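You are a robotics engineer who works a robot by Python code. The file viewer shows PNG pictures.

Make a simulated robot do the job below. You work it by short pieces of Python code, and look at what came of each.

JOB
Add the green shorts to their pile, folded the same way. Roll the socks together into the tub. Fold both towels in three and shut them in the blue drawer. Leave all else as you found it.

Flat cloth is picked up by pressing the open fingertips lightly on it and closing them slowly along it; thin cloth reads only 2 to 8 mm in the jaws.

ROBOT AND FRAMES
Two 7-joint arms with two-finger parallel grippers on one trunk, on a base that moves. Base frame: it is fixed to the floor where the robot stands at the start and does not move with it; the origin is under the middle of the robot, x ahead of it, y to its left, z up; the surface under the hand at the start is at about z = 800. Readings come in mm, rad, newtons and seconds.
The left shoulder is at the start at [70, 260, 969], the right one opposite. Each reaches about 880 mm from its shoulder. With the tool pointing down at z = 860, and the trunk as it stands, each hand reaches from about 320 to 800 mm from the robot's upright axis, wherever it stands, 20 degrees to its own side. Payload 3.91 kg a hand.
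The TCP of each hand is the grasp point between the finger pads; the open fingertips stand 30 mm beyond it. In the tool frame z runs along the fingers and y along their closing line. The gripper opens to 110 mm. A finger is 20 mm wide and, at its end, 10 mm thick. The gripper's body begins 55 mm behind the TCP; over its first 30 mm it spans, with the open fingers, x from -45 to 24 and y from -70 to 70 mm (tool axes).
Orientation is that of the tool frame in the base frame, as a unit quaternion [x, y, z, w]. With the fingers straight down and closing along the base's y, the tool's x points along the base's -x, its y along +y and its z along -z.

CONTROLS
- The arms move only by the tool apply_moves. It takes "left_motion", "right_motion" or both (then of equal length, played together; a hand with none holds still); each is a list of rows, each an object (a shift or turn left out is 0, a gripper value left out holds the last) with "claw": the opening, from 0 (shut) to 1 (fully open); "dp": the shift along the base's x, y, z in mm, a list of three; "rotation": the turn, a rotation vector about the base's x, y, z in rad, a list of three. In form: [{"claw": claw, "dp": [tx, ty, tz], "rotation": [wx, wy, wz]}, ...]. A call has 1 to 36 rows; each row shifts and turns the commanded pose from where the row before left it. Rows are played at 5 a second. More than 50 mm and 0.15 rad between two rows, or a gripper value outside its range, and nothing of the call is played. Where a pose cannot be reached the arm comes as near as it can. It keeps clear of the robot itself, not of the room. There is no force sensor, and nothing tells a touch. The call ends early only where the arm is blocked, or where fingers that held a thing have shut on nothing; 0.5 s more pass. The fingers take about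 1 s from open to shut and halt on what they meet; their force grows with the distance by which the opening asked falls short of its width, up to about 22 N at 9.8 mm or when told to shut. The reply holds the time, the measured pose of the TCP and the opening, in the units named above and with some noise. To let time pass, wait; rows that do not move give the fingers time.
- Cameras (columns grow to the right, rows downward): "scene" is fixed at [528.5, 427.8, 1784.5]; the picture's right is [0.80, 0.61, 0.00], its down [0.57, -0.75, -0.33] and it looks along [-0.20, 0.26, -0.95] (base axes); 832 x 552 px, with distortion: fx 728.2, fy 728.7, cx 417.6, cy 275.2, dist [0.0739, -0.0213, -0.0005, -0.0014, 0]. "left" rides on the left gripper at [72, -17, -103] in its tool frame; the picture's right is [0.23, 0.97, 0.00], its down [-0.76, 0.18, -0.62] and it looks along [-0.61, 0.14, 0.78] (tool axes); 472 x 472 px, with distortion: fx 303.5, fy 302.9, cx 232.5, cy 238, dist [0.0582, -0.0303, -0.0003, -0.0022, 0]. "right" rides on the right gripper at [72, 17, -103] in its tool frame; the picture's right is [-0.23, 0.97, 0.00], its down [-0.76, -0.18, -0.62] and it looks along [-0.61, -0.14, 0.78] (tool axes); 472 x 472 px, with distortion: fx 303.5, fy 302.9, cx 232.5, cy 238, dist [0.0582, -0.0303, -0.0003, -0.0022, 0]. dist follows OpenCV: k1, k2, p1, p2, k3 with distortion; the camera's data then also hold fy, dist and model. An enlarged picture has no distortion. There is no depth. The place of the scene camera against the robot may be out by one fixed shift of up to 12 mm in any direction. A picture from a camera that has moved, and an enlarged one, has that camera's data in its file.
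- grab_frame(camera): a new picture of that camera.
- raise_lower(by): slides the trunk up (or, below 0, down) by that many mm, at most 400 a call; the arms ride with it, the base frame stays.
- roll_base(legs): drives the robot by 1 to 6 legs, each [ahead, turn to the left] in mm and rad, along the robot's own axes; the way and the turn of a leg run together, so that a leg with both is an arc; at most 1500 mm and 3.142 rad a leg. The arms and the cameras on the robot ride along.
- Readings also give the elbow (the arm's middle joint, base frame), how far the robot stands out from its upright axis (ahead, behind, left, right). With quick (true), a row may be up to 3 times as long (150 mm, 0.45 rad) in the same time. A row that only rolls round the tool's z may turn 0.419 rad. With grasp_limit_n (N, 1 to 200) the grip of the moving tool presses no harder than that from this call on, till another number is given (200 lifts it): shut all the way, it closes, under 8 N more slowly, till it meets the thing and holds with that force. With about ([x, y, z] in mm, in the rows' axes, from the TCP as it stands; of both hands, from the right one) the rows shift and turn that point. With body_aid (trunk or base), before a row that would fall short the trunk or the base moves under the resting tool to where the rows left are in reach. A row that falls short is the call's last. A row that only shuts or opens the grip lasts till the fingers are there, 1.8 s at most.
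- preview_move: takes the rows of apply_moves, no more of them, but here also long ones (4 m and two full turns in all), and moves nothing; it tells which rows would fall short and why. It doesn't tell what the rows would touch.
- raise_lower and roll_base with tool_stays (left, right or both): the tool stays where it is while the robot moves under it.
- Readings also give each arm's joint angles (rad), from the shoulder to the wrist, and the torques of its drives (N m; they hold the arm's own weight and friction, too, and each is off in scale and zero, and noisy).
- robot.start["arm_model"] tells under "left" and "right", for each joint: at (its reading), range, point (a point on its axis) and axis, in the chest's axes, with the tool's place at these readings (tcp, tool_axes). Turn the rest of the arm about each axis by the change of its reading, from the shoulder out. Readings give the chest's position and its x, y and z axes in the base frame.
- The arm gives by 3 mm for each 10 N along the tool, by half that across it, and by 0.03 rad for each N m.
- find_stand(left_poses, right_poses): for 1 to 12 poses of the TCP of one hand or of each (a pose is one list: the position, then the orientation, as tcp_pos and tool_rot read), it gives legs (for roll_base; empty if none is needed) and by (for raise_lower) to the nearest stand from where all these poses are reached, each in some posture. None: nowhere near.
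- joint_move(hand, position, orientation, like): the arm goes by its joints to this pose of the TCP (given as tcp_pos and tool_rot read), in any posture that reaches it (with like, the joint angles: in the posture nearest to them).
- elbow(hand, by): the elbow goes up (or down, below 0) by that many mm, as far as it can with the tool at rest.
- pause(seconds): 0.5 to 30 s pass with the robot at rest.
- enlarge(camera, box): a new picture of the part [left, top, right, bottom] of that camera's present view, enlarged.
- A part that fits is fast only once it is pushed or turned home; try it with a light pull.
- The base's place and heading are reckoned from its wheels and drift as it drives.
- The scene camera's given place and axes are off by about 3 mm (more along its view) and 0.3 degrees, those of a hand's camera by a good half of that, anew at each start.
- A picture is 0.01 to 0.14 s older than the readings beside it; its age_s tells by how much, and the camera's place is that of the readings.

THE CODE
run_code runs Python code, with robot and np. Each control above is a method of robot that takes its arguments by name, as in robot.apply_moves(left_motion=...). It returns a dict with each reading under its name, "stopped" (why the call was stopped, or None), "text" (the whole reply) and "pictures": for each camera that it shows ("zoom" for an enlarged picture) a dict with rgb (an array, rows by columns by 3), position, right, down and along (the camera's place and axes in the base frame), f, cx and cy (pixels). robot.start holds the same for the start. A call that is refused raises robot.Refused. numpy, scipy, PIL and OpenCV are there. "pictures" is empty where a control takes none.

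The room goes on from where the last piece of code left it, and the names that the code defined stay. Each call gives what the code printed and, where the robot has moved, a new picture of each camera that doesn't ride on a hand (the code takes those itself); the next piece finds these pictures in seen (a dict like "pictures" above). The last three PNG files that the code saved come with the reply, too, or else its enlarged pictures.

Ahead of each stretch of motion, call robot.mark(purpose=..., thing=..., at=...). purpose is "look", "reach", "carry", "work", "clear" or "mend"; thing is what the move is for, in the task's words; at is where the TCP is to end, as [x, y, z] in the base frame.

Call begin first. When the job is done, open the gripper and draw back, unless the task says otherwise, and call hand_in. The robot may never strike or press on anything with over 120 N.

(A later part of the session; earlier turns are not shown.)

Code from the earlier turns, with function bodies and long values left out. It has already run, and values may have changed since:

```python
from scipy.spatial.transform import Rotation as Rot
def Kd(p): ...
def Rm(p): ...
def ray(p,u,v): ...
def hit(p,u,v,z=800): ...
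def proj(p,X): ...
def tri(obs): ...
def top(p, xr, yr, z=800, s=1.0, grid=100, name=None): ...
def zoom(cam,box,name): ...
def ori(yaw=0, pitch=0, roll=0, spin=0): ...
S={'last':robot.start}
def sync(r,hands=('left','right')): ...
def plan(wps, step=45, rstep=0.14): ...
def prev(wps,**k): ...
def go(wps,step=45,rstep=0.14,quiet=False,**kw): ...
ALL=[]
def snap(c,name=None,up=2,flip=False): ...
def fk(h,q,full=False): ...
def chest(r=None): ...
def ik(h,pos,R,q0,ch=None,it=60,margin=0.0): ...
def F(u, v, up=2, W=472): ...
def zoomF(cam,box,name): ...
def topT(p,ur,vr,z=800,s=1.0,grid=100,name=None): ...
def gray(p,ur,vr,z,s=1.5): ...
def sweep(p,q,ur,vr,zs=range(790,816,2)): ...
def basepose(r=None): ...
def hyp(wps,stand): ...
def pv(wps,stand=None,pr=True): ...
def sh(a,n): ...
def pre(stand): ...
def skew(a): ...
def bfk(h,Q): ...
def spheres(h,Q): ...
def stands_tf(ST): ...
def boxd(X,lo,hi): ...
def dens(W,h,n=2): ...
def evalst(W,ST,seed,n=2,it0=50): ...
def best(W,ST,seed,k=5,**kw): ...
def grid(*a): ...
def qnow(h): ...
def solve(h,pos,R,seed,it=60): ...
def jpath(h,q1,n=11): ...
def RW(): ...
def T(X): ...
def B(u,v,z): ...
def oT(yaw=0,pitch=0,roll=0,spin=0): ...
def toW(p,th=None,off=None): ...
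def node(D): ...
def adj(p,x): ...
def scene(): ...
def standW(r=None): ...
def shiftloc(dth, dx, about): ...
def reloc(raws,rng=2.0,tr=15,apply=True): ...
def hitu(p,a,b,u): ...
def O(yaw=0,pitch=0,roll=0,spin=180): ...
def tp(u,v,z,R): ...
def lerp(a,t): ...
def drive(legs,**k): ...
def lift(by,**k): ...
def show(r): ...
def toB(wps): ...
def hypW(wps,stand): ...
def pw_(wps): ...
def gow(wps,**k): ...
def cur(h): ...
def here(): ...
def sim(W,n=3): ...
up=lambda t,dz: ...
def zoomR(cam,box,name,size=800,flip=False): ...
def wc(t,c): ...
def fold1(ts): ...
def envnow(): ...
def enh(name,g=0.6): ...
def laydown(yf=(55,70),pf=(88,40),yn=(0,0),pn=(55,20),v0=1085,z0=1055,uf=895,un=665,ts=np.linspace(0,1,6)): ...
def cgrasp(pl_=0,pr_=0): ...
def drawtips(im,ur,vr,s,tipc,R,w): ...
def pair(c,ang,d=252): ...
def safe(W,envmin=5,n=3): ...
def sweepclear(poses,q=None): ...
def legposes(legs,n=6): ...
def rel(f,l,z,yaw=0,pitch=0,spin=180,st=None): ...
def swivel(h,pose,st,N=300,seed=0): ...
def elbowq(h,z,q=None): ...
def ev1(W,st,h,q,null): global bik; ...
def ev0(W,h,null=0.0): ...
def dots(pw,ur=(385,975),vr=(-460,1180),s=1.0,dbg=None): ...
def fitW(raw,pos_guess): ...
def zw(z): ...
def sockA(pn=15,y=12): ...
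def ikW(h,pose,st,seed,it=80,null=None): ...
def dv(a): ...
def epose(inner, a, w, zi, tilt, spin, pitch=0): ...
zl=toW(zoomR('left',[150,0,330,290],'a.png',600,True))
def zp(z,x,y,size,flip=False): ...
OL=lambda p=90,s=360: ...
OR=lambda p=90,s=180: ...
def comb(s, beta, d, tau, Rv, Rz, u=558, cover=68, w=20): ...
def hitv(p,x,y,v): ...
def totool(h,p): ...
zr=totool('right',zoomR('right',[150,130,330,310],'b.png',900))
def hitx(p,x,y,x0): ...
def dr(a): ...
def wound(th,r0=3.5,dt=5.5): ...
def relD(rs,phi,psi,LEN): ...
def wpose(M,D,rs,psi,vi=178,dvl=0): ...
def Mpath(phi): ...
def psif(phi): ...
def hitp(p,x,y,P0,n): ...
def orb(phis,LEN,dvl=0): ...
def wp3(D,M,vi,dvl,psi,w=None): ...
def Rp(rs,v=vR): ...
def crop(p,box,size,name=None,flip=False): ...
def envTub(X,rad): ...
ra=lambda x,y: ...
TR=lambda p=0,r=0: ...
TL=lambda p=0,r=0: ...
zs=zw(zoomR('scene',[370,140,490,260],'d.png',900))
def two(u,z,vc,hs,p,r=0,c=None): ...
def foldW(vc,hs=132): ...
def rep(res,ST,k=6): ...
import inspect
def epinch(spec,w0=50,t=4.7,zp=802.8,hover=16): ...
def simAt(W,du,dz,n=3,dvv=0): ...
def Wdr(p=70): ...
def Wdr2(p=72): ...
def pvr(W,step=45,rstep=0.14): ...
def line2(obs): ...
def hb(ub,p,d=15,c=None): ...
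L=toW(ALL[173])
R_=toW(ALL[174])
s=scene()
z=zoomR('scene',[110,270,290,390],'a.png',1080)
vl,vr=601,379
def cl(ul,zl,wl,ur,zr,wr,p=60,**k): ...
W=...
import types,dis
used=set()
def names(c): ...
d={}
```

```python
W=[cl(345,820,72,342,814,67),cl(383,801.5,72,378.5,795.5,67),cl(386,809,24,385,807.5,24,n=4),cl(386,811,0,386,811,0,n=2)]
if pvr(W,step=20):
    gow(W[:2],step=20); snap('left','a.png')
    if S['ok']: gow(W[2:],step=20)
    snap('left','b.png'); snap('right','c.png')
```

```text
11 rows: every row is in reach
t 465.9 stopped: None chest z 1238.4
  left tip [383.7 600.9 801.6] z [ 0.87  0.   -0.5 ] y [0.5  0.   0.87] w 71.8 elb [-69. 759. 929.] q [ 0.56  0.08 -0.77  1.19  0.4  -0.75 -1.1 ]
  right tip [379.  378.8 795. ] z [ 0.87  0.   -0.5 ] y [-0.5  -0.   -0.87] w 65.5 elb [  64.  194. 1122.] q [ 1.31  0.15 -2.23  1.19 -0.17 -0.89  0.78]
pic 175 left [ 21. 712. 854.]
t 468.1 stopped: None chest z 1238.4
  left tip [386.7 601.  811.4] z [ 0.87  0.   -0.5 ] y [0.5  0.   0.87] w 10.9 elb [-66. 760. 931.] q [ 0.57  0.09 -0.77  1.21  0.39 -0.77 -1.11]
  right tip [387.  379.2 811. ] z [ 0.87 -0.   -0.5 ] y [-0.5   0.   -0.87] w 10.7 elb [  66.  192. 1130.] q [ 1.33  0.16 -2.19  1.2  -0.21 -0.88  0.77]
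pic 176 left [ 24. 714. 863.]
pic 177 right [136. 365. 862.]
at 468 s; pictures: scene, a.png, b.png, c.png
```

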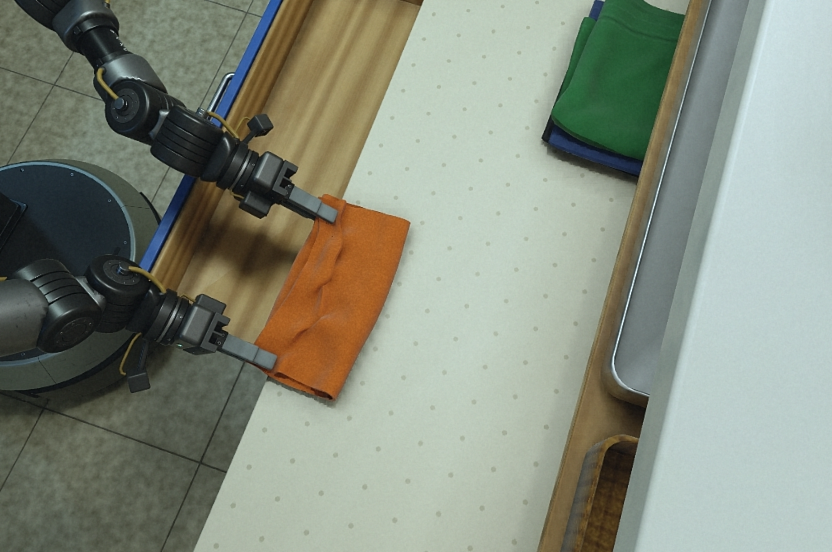

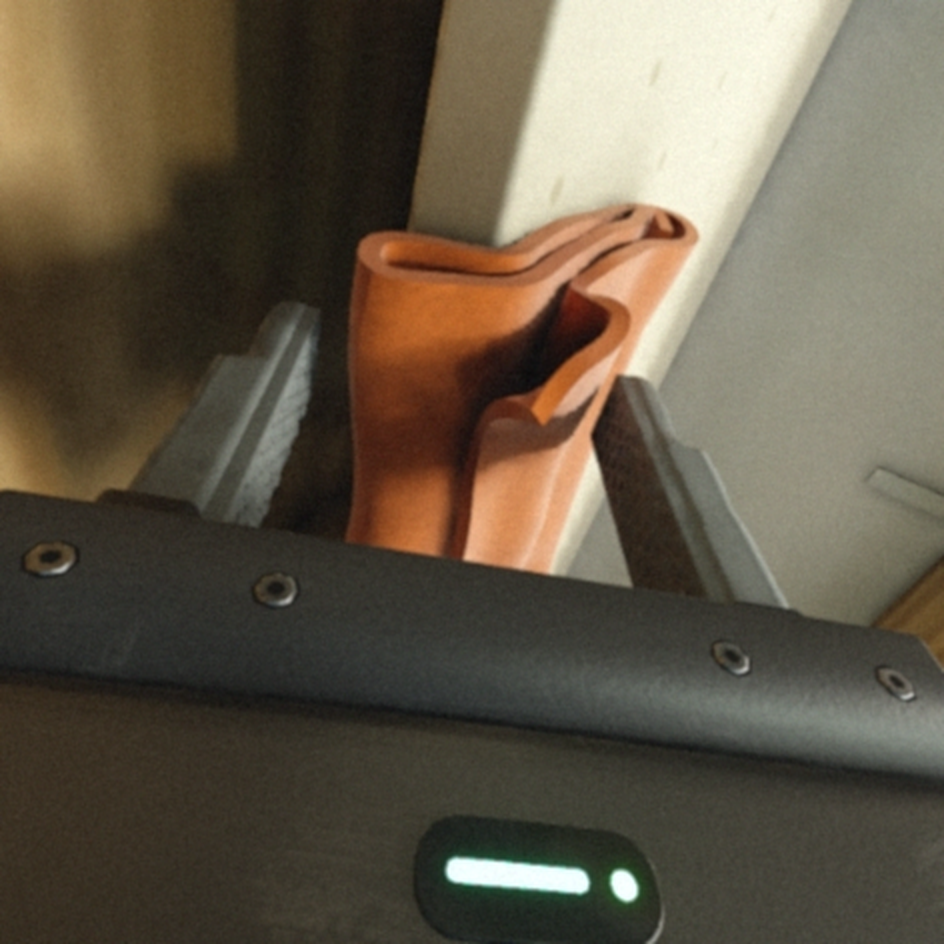

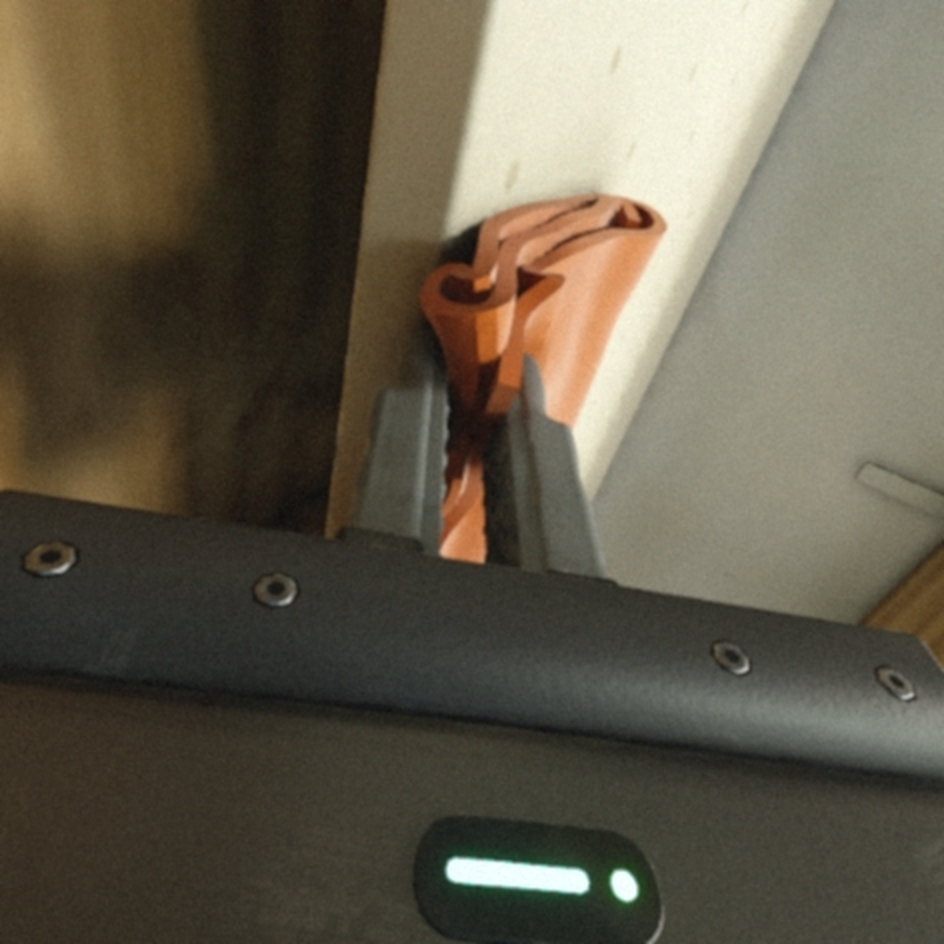

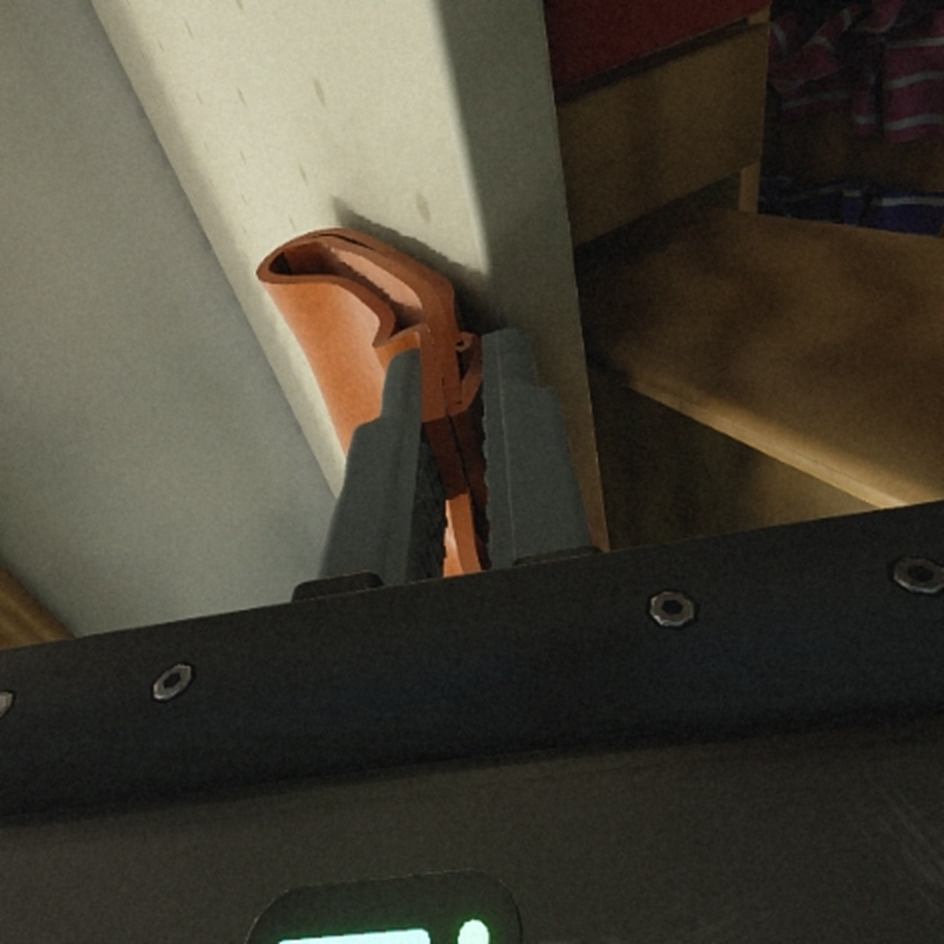

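```python
hs=111
W=[two(392,860,492,hs,50),two(385,925,520,hs,35),two(335,900,564,hs,22),two(335,815,566,hs,16)]
W2=[two(325,785,566,hs,15),two(275,738,566,hs,12),two(235,708,566,hs,10)]
sim(W+W2)
if pvr(W+W2,step=30):
    robot.mark(purpose='carry',thing='orange towel',at=B(*W2[-1]['left'][0]).tolist())
    gow(W,step=30)
    snap('left','b.png'); snap('right','c.png')
```

```text
arms [106.0, 106.0, 106.0, 106.0, 106.0, 106.0, 106.0, 106.0]
left err [0.0, 0.0, 0.0, 0.0, 0.0, 0.0, 0.0, 0.0] env [93.0, 120.0, 193.0, 202.0, 117.0, 91.0, 87.0, 112.0] min [84.] q end [ 0.42 -0.02 -0.1   1.31 -0.32 -1.56 -1.14]
right err [0.0, 0.0, 0.0, 0.0, 0.0, 0.0, 0.0, 0.0] env [93.0, 120.0, 193.0, 202.0, 117.0, 91.0, 87.0, 112.0] min [84.] q end [ 1.21 -0.09 -1.86  0.82 -1.04 -0.23  0.91]
18 rows: every row is in reach
t 471.5 stopped: None chest z 1239.5
  left tip [335.1 677.4 814.8] z [ 0.28 -0.   -0.96] y [0.96 0.   0.28] w 10.5 elb [-27. 728. 966.] q [ 0.68 -0.05 -0.11  1.18 -0.12 -1.59 -1.32]
  right tip [336.2 455.1 813.8] z [ 0.28  0.   -0.96] y [-0.96  0.   -0.28] w 10.5 elb [  60.  338. 1158.] q [ 1.36 -0.21 -1.81  0.44 -1.09 -0.09  0.68]
pic 178 left [ 18. 793. 938.]
pic 179 right [132. 443. 937.]
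at 472 s; pictures: scene, b.png, c.png
```

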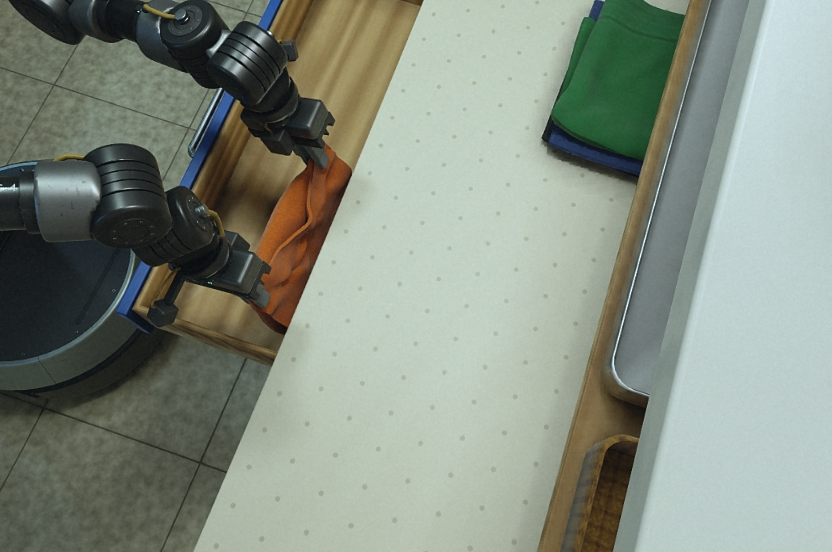

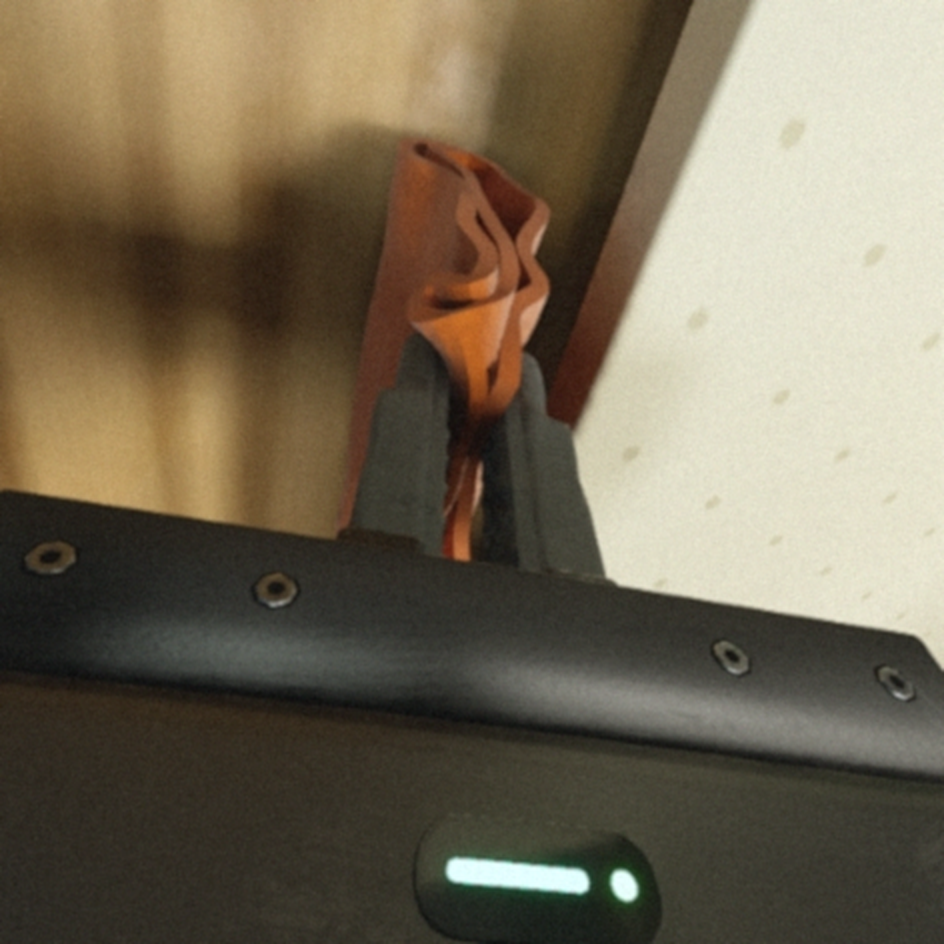

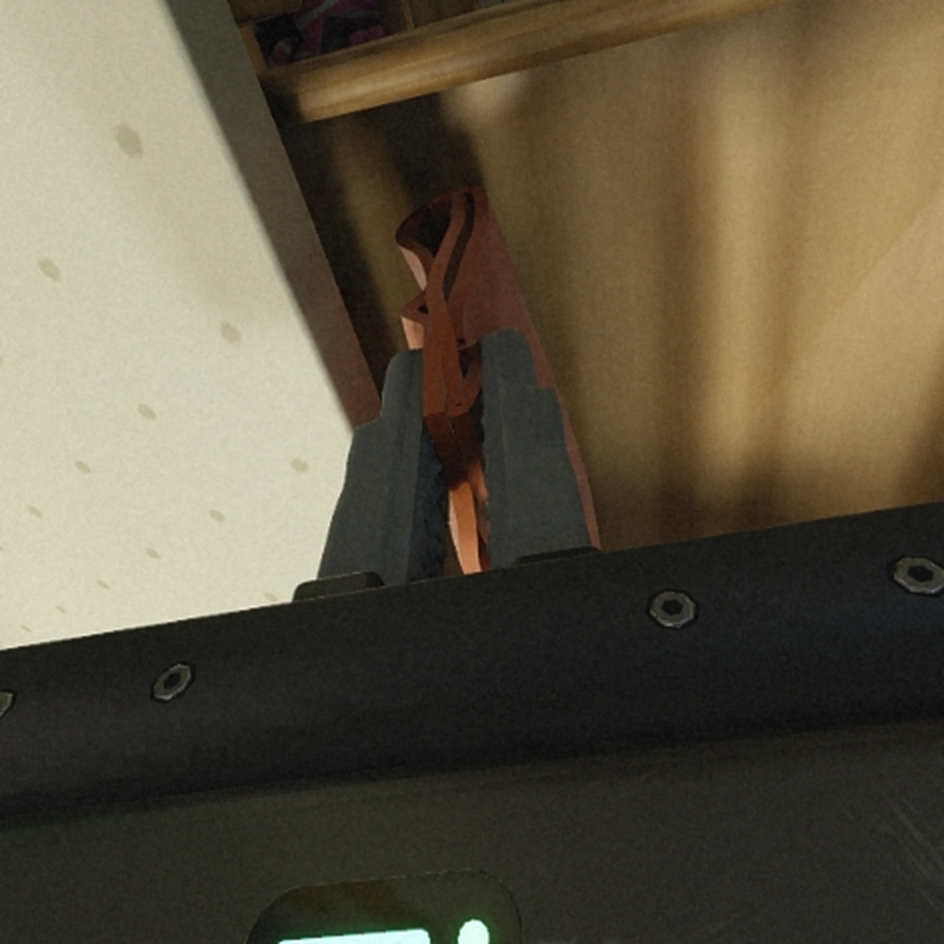

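```python
L=toW(ALL[178]);R_=toW(ALL[179])
print(hitv(L,410/2,145/2,706).round(),hitv(R_,470/2,188/2,436).round())
W2=[two(325,788,566,hs,16),two(278,742,566,hs,14),two(236,709,566,hs,12)]
if pvr(W2,step=20):
    gow(W2,step=20)
    snap('left','b.png'); snap('right','c.png')
```

```text
[338. 706. 718.] [356. 436. 722.]
9 rows: every row is in reach
t 474.9 stopped: None chest z 1238.9
  left tip [236.7 677.6 709.7] z [ 0.21  0.   -0.98] y [0.98 0.   0.21] w 10.5 elb [-114.  738.  902.] q [ 0.4  -0.02 -0.15  1.35 -0.13 -1.54 -1.27]
  right tip [237.1 455.4 708.2] z [ 0.21 -0.   -0.98] y [-0.98  0.   -0.21] w 10.5 elb [  53.  282. 1096.] q [ 1.2  -0.06 -1.83  0.87 -1.03 -0.3   0.91]
pic 180 left [-67. 764. 837.]
pic 181 right [ 46. 416. 835.]
at 475 s; pictures: scene, b.png, c.png
```

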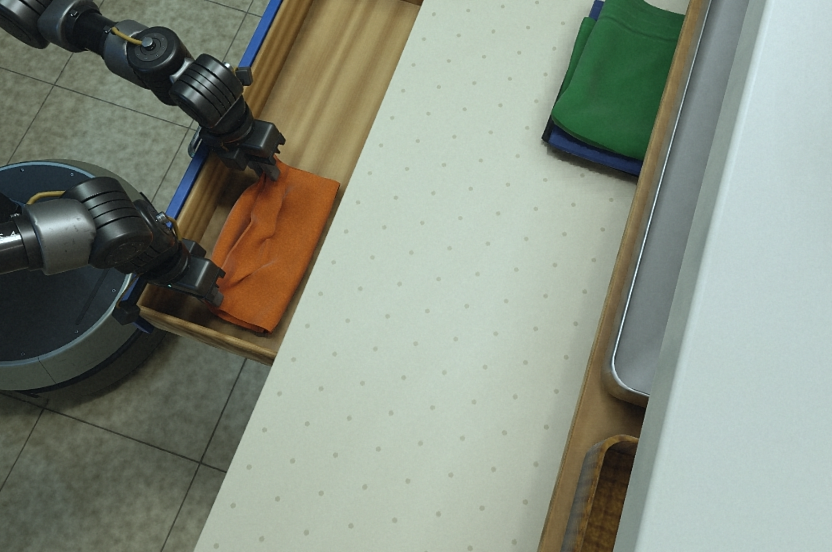

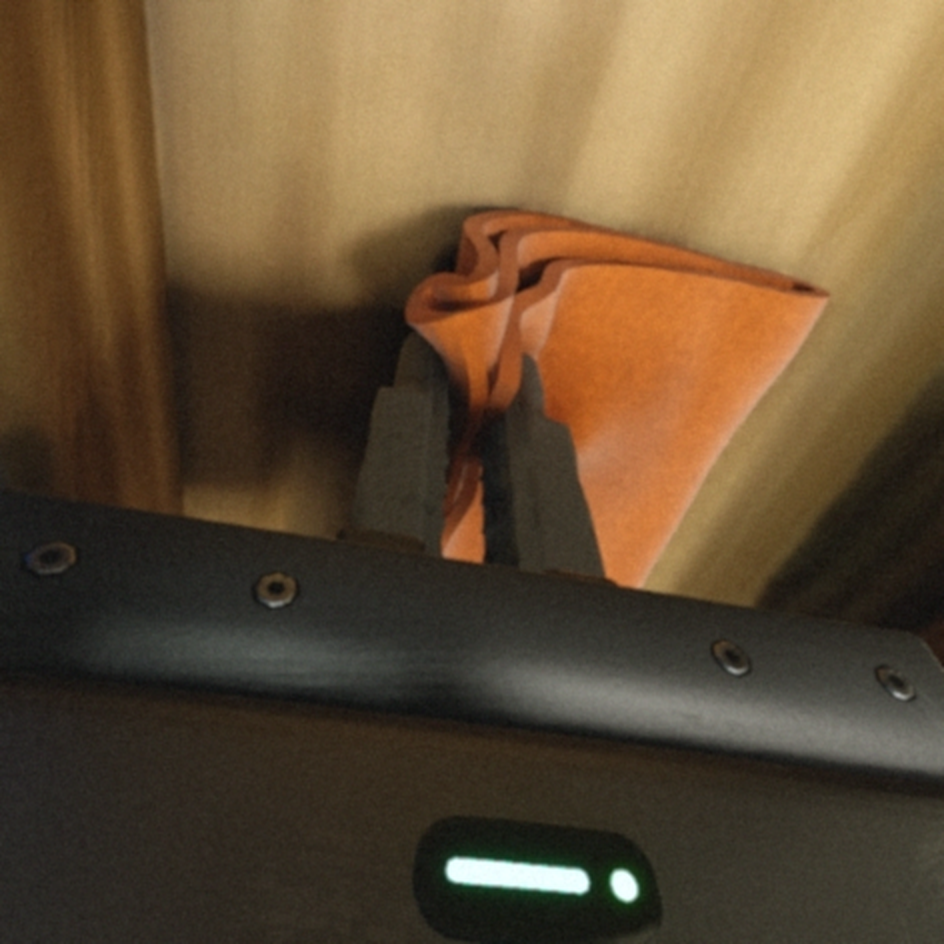

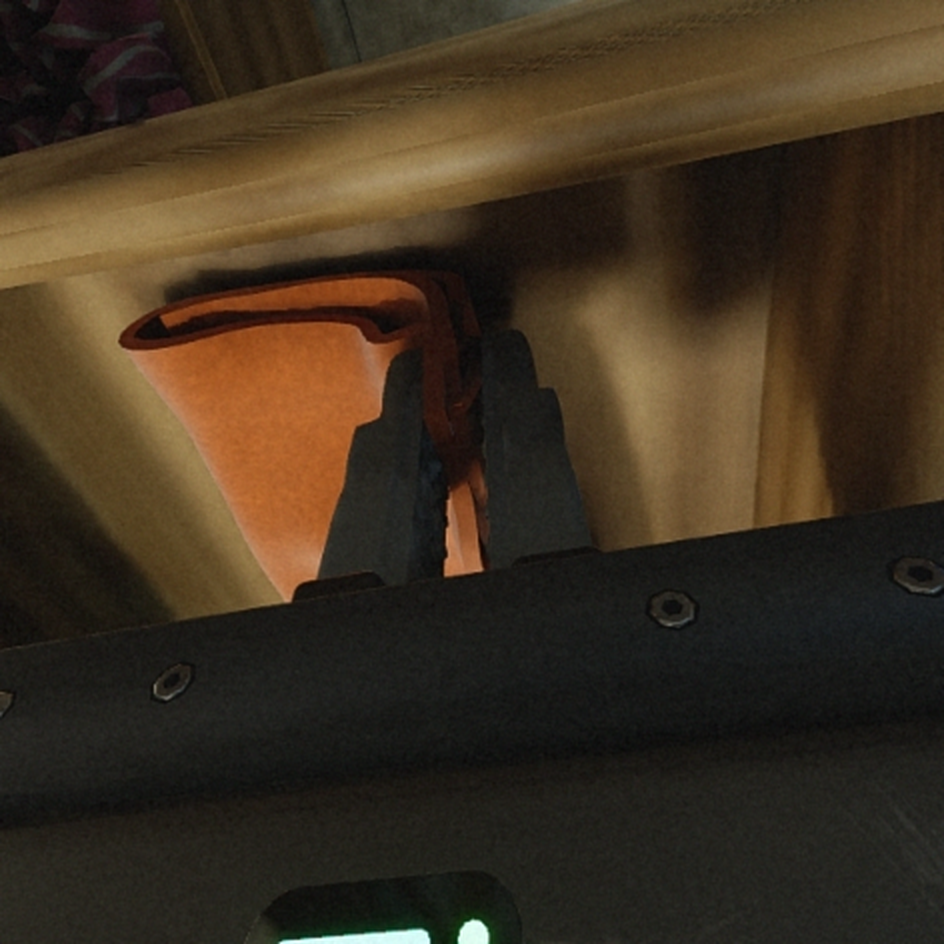

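```python
W=[dict(two(220,715,566,hs,12,0,.42),n=4),dict(two(208,732,566,hs,12,0,.42),n=2),two(200,800,566,hs+6,14,0,.42)]
if pvr(W,step=25):
    robot.mark(purpose='clear',thing='orange towel',at=B(*W[-1]['left'][0]).tolist())
    gow(W,step=25)
    snap('left','b.png'); snap('right','c.png'); s=scene(); top(s,(120,420),(380,780),695,2.4,grid=50,name='a.png')
```

```text
9 rows: every row is in reach
t 477.1 stopped: None chest z 1239.7
  left tip [200.4 683.5 801. ] z [ 0.24 -0.01 -0.97] y [0.97 0.   0.24] w 46.4 elb [-134.  735.  893.] q [ 0.34 -0.03 -0.14  1.73 -0.05 -1.83 -1.36]
  right tip [201.1 449.4 799.6] z [ 0.24  0.   -0.97] y [-0.97 -0.   -0.24] w 46.2 elb [  72.  230. 1145.] q [ 1.33  0.08 -1.72  1.35 -1.27 -0.43  1.24]
pic 182 left [-107.  758.  926.]
pic 183 right [ 10. 398. 925.]
at 477 s; pictures: scene, b.png, c.png, a.png
```

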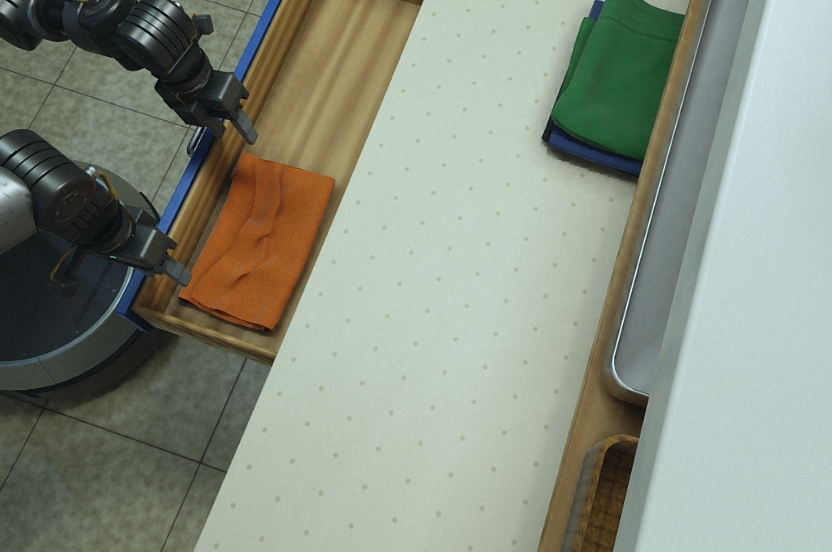

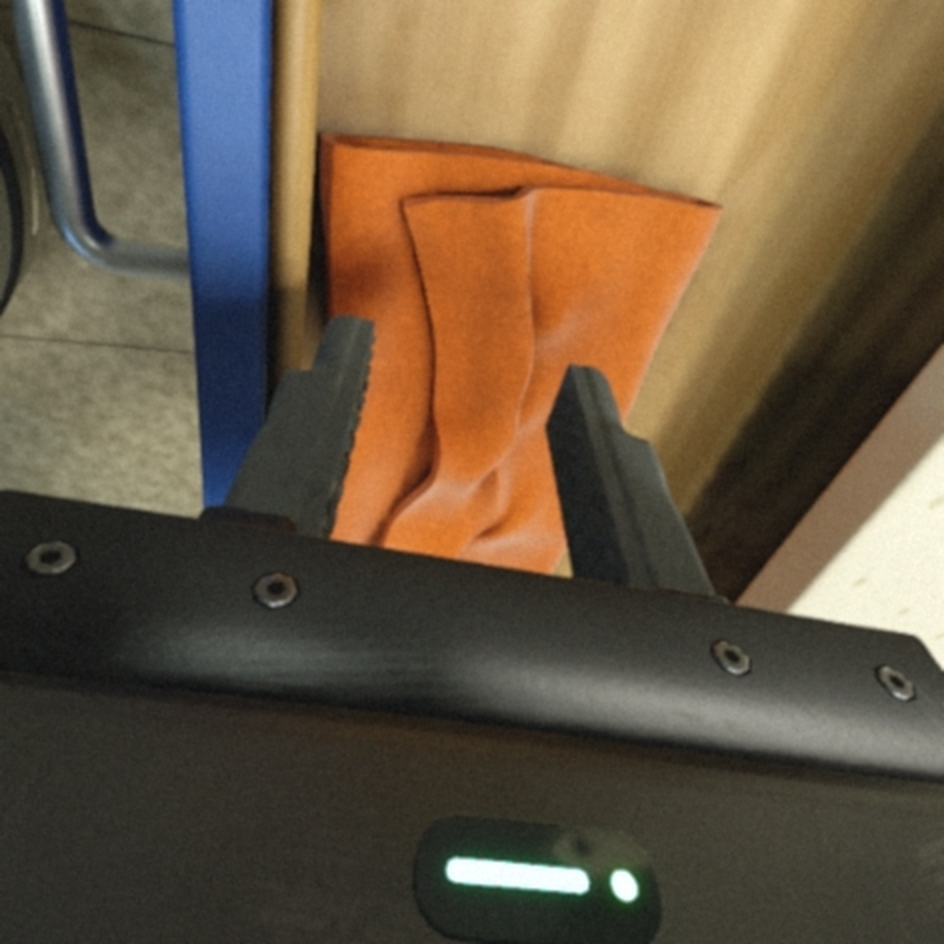

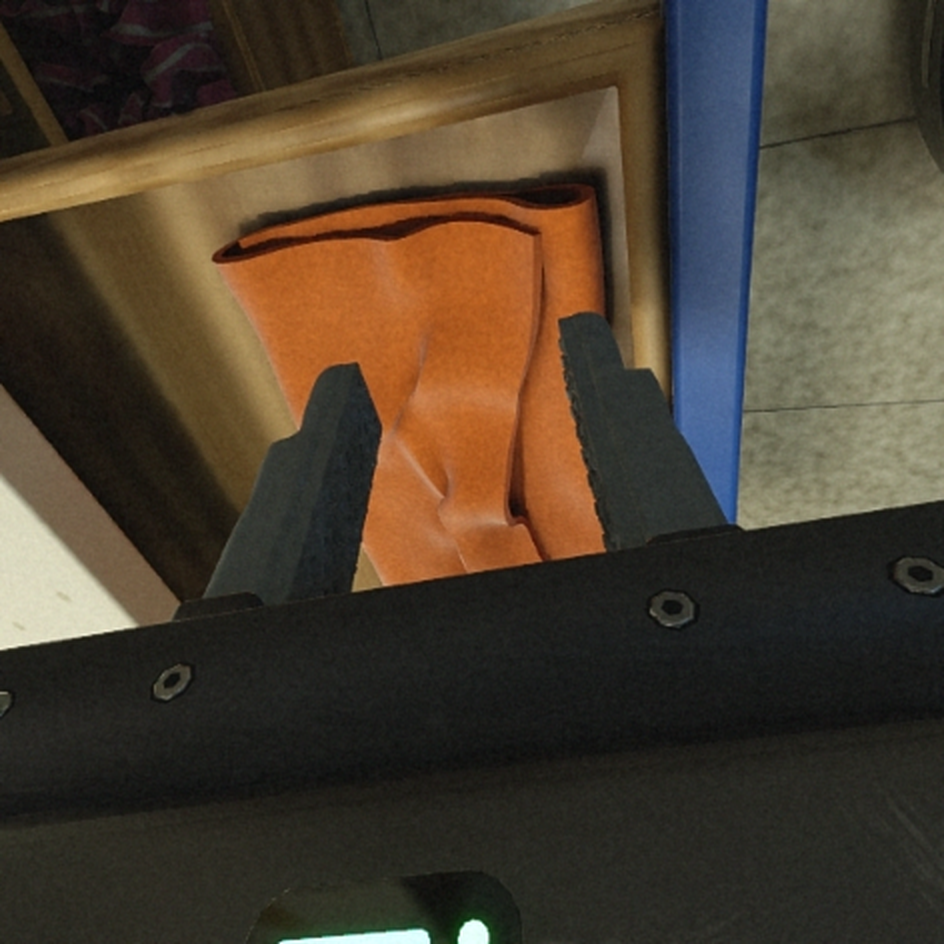

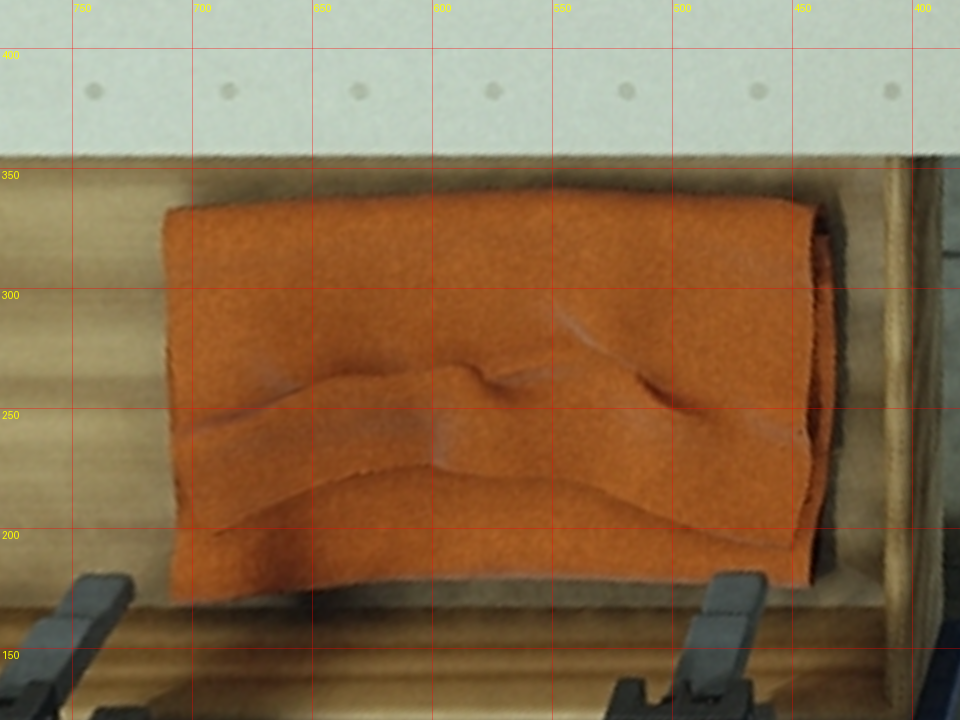

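```python
z=zoomR('scene',[205,170,315,310],'a.png',1000)
z=zoomR('right',[170,140,300,290],'b.png',900)
z=zoomR('left',[180,160,300,290],'c.png',900)
```

```text
at 477 s; pictures: a.png, b.png, c.png
```

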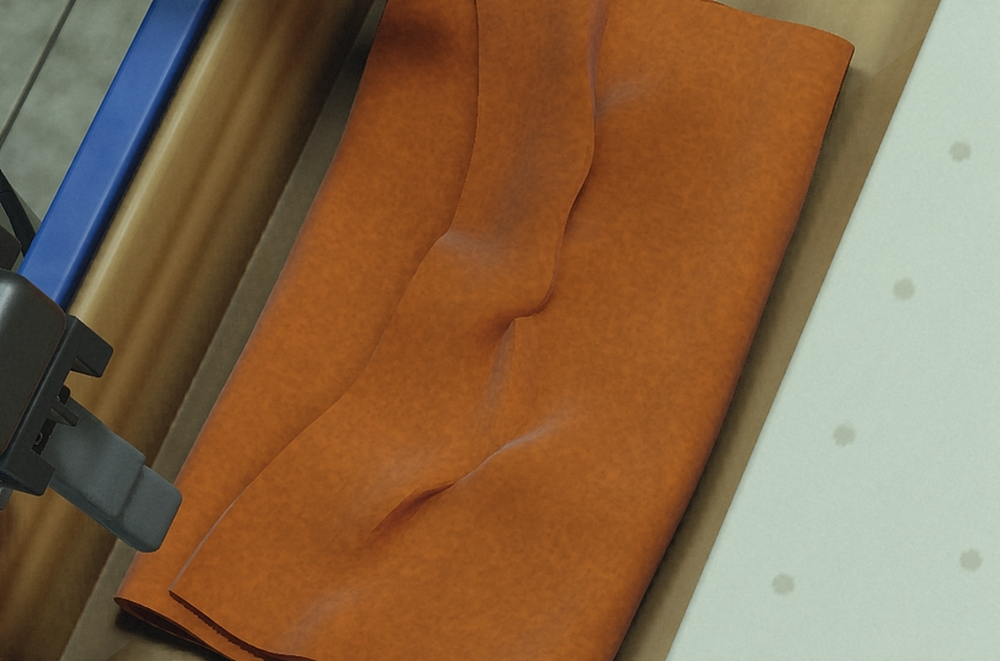

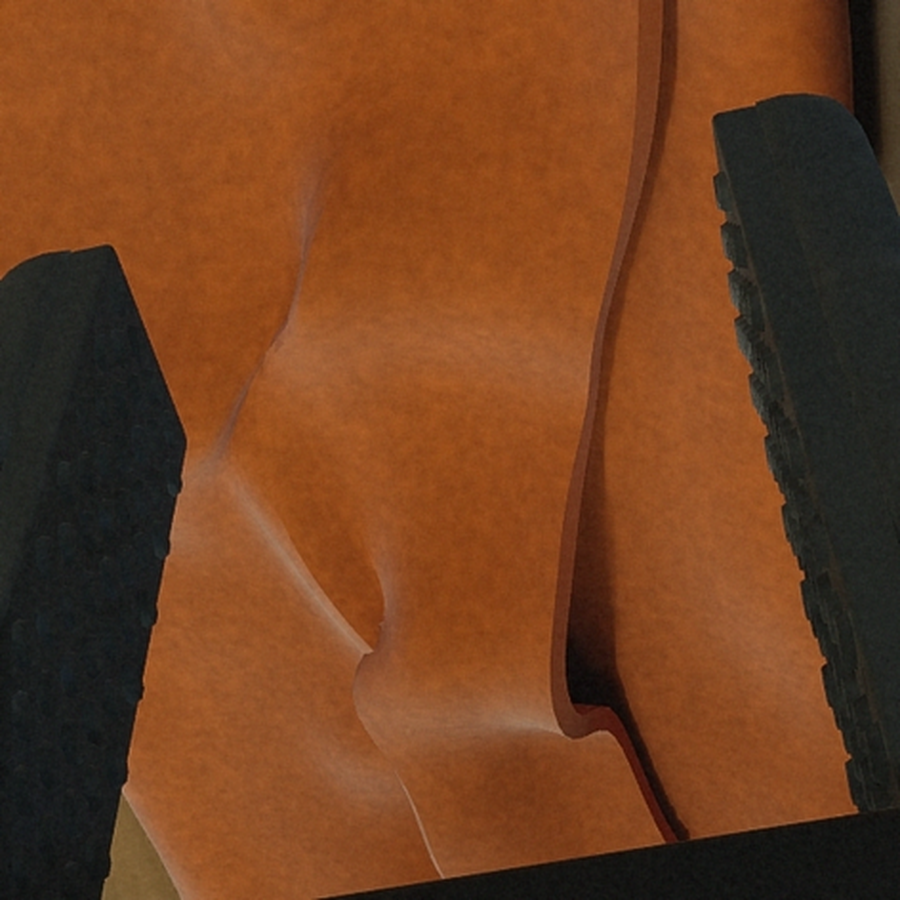

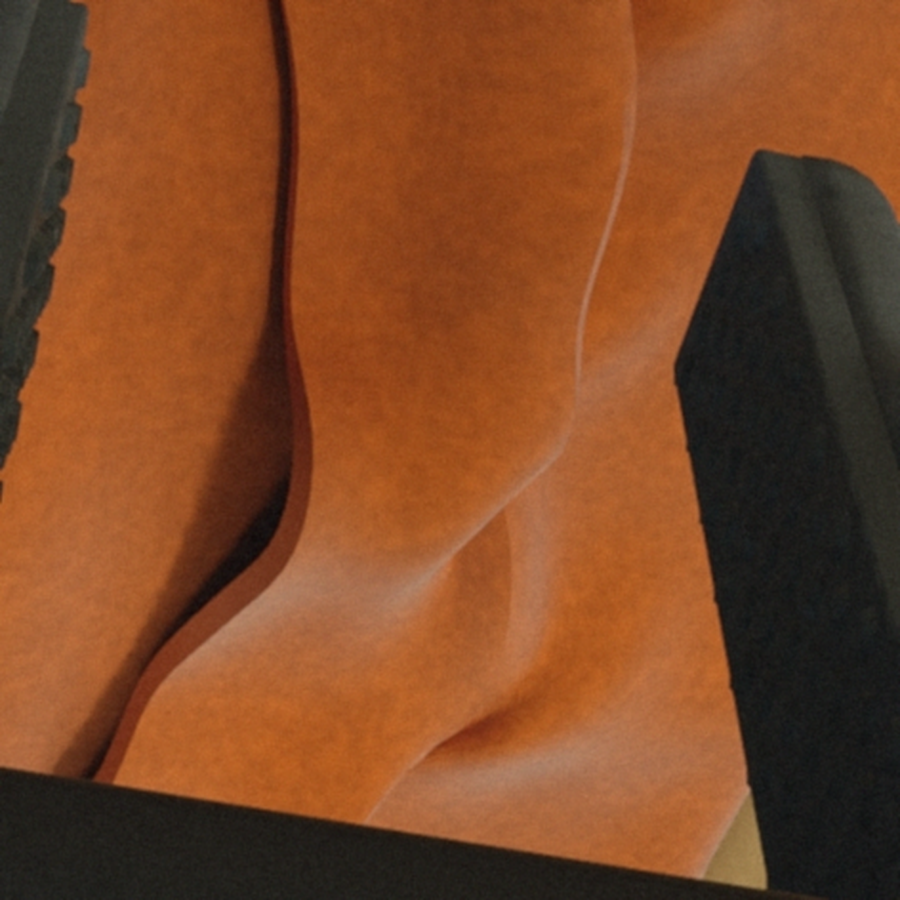

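```python
L180=toW(ALL[180]);R181=toW(ALL[181]);R183=toW(ALL[183]);s=scene()
P=proj(s,np.array([[167,600,695.],[167,500,695.]]))
print('floor/front line',line2([(L180,150,20),(L180,182,500),(R181,770,280),(R181,757,520),(R183,615,95),(R183,632,350),(s,2*P[0,0],2*P[0,1]),(s,2*P[1,0],2*P[1,1])]))
print('far fold L',tri([(L180,828/2,293/2),(toW(ALL[182]),722/2,206/2)]),'near corner L',tri([(toW(ALL[182]),325/2,135/2),(s,246,152.5)]))
Wf=[dict(right=tp(700,-60,900,O(-10,40))),dict(right=tp(800,-125,808,O(-10,40))),dict(right=tp(740,130,855,O(-10,30))),dict(right=tp(650,250,880,O(-10,15))),dict(right=tp(560,480,880,O(-30,5))),dict(right=tp(505,700,815,O(-70,0)))]
ST=grid([15,60,100,130],[330,400,491],[-10,0,12,24],[1100,1170,1240])
r=evalst(Wf,ST,{'right':np.array([1.4,0.3,-1.6,1.0,-1.0,0,-0.5])})
for i in np.argsort(-r['score'])[:30]: print(ST[i],r['score'][i].round(),r['right']['err'][i].round(),r['right']['mar'][i].round(2),r['right']['env'][i].round(),r['right']['tr'][i].round())
```

```text
floor/front line (array([168.6, 697.8]), array([-2.1, -1.3,  0.1,  1.8,  0.3,  0.7,  0.3,  0.3]))
far fold L (array([305.20428816, 717.14544641, 729.94487559]), [0.07935640710376438, 0.07935640710366855]) near corner L (array([173.8435514 , 707.46115843, 693.8620072 ]), [1.5278733502688098, 1.527873350268676])
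[  15.  491.   24. 1240.] 55.0 0.0 0.15 54.0 66.0
[  60.  491.   24. 1240.] 46.0 0.0 0.12 42.0 63.0
[  15.  491.   24. 1170.] 30.0 0.0 0.07 54.0 67.0
[  60.  400.   24. 1100.] 29.0 0.0 0.06 46.0 33.0
[  60.  491.   24. 1170.] 29.0 0.0 0.06 49.0 64.0
[  60.  491.   12. 1100.] 27.0 0.0 0.06 54.0 30.0
[ 100.  400.   24. 1100.] 26.0 0.0 0.05 44.0 30.0
[  60.  400.   24. 1170.] 25.0 0.0 0.05 36.0 36.0
[ 100.  491.   24. 1240.] 25.0 0.0 0.08 5.0 59.0
[ 100.  491.   12. 1100.] 24.0 0.0 0.05 50.0 28.0
[  15.  491.   12. 1100.] 24.0 0.0 0.05 59.0 31.0
[  60.  491.   12. 1170.] 23.0 0.0 0.04 50.0 35.0
[  15.  400.   24. 1100.] 23.0 0.0 0.04 47.0 33.0
[ 100.  400.   24. 1170.] 22.0 0.0 0.04 19.0 34.0
[  15.  400.   24. 1170.] 21.0 0.0 0.04 42.0 35.0
[ 100.  491.   12. 1170.] 20.0 0.0 0.03 45.0 33.0
[ 130.  400.   24. 1100.] 20.0 0.0 0.03 23.0 27.0
[  15.  491.   24. 1100.] 20.0 0.0 0.03 55.0 63.0
[  15.  491.   12. 1170.] 19.0 0.0 0.03 56.0 34.0
[ 130.  491.   12. 1100.] 19.0 0.0 0.03 48.0 25.0
[  60.  491.   12. 1240.] 18.0 0.0 0.03 50.0 32.0
[ 100.  491.   24. 1170.] 17.0 0.0 0.02 21.0 59.0
[ 100.  491.   12. 1240.] 17.0 0.0 0.02 44.0 32.0
[  60.  400.   24. 1240.] 16.0 0.0 0.02 33.0 32.0
[ 130.  491.   24. 1170.] 16.0 0.0 0.02 -2.0 54.0
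[ 100.  400.   24. 1240.] 16.0 0.0 0.02 3.0 32.0
[  60.  491.   24. 1100.] 14.0 0.0 0.01 52.0 59.0
[ 130.  491.   12. 1170.] 14.0 0.0 0.01 41.0 31.0
[ 130.  400.   24. 1170.] 13.0 0.0 0.02 -7.0 32.0
[ 130.  491.   12. 1240.] 12.0 0.0 0.01 25.0 31.0
at 477 s; pictures: none, as the robot has not moved
```

```python
zs=zw(zoomR('scene',[205,170,315,310],None,1000)); zr=toW(zoomR('right',[170,140,300,290],None,900)); zl=toW(zoomR('left',[180,160,300,290],None,900))
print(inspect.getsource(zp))
def t3(*obs):
    X,e=tri([(p,x*p['rgb'].shape[1]/sz,y*p['rgb'].shape[1]/sz) for p,x,y,sz in obs]);return X.round(1),np.round(e,1)
print('twist',t3((zl,430,745,900),(zr,372,652,900),(zs,517,318,1000)),t3((zl,430,745,900),(zr,372,652,900)))
print('hem kink',t3((zl,295,555,900),(zr,610,728,900),(zs,443,233,1000)))
print('right near corner',tri([(R183,592/2,188/2),(s,180,298)]))
print('floor corner',tri([(R183,615/2,88/2),(R181,775/2,215/2)]))
```

```text
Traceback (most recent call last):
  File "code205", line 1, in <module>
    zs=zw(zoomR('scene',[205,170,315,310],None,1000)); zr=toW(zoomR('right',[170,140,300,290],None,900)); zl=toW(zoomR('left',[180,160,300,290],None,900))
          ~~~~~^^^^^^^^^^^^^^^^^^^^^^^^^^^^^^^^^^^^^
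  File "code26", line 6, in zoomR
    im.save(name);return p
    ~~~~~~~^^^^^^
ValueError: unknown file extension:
at 477 s; pictures: 658_zoom.png
```

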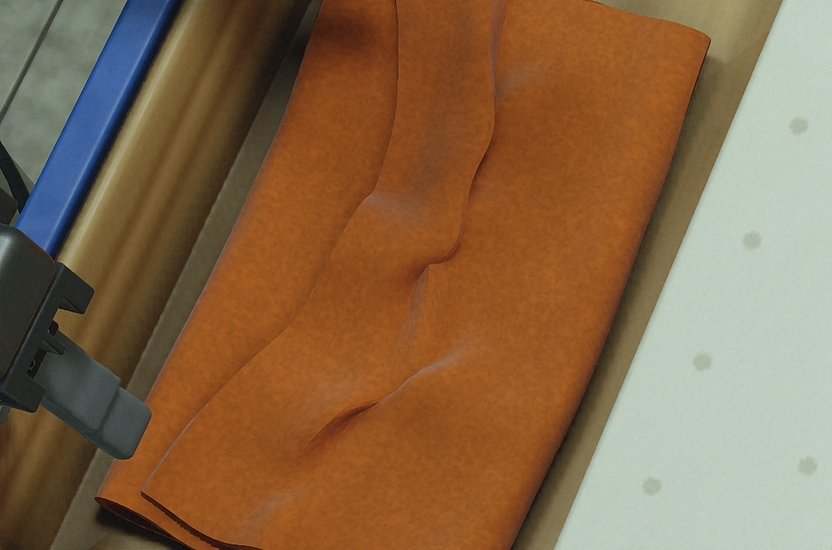

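```python
zs=zw(zoomR('scene',[205,170,315,310],'a.png',1000)); zr=toW(zoomR('right',[170,140,300,290],'a.png',900)); zl=toW(zoomR('left',[180,160,300,290],'a.png',900))
def t3(*obs):
    X,e=tri([(p,x*p['rgb'].shape[1]/sz,y*p['rgb'].shape[1]/sz) for p,x,y,sz in obs]);return X.round(1),np.round(e,1)
print('twist',t3((zl,430,745,900),(zr,372,652,900),(zs,517,318,1000)),t3((zl,430,745,900),(zr,372,652,900)))
print('hem kink',t3((zl,295,555,900),(zr,610,728,900),(zs,443,233,1000)))
print('right near corner',tri([(R183,592/2,188/2),(s,180,298)]))
print('floor corner',tri([(R183,615/2,88/2),(R181,775/2,215/2)]))
for zz in (680,686,692): print(zz,hit(R183,615/2,88/2,zz).round(1),hit(R183,560/2,183/2,zz).round(1),hit(toW(ALL[182]),325/2,135/2,zz).round(1))
```

```text
twist (array([261.6, 560.1, 725.7]), array([11. ,  5.4, 14. ])) (array([254. , 553.1, 730.2]), array([0.7, 0.7]))
hem kink (array([229.8, 585. , 718.6]), array([5.5, 7.2, 7.6]))
right near corner (array([178.56188714, 441.91841842, 689.97005781]), [0.27949754318207265, 0.2794975431819856])
floor corner (array([170.51254547, 412.43442558, 735.08034847]), [7.743883855184969, 7.743883855185033])
680 [169.4 414.9 680. ] [191.1 440.7 680. ] [173.9 703.5 680. ]
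686 [169. 414. 686.] [190.1 439.1 686. ] [173.3 704.8 686. ]
692 [168.6 413.  692. ] [189.2 437.5 692. ] [172.8 706.1 692. ]
at 477 s; pictures: a.png
```

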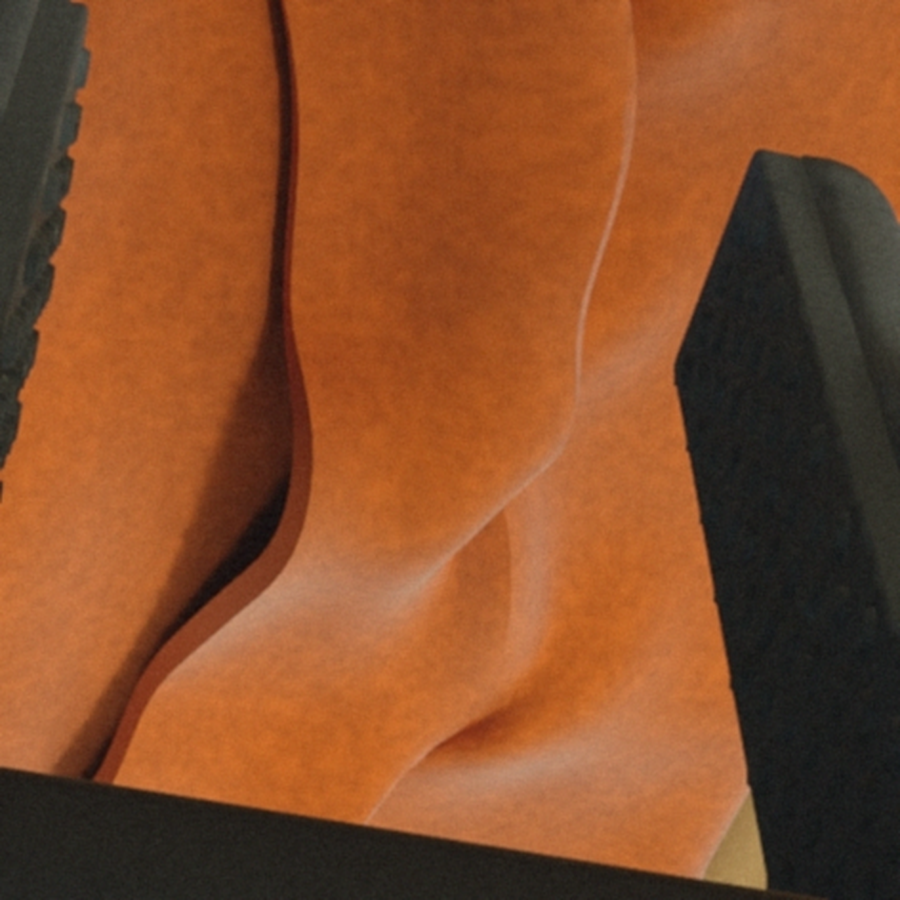

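```python
W=[dict(left=tp(250,600,750,TL(4))+(32/110,),right=tp(205,380,850,TR(14))),dict(left=tp(260,585,715,TL(0))),dict(left=tp(260,585,699,TL(0)),n=3)]
sim(W)
if pvr(W+[dict(left=tp(238,585,696,TL(0)))],step=35):
    robot.mark(purpose='work',thing='orange towel',at=B(*W[-1]['left'][0]).tolist())
    gow(W,step=35)
    snap('left','b.png'); print(S['last']['left_joint torques'])
```

```text
arms [118.0, 113.0, 104.0, 106.0]
left err [0.0, 0.0, 0.0, 0.0] env [187.0, 100.0, 69.0, 67.0] min [67.] q end [ 0.67 -0.16 -0.21  0.82 -0.09 -1.51 -1.19]
right err [0.0, 0.0, 0.0, 0.0] env [187.0, 215.0, 215.0, 215.0] min [187.] q end [ 1.62  0.19 -2.05  1.62 -1.06 -0.21  1.4 ]
10 rows: every row is in reach
t 479.3 stopped: None chest z 1240.1
  left tip [260.  584.8 699.8] z [-0.01  0.   -1.  ] y [ 1.    0.   -0.01] w 32.5 elb [-32. 676. 971.] q [ 0.68 -0.18 -0.22  0.81 -0.03 -1.51 -1.25]
  right tip [206.4 380.5 849. ] z [ 0.24  0.   -0.97] y [-0.97 -0.   -0.24] w 46.2 elb [  77.  166. 1209.] q [ 1.51  0.24 -1.85  1.58 -1.22 -0.3   1.32]
pic 184 left [ 10. 692. 833.]
[21.99, -2.38, -1.0, 7.96, -0.07, 0.14, -0.2]
at 479 s; pictures: scene, b.png
```

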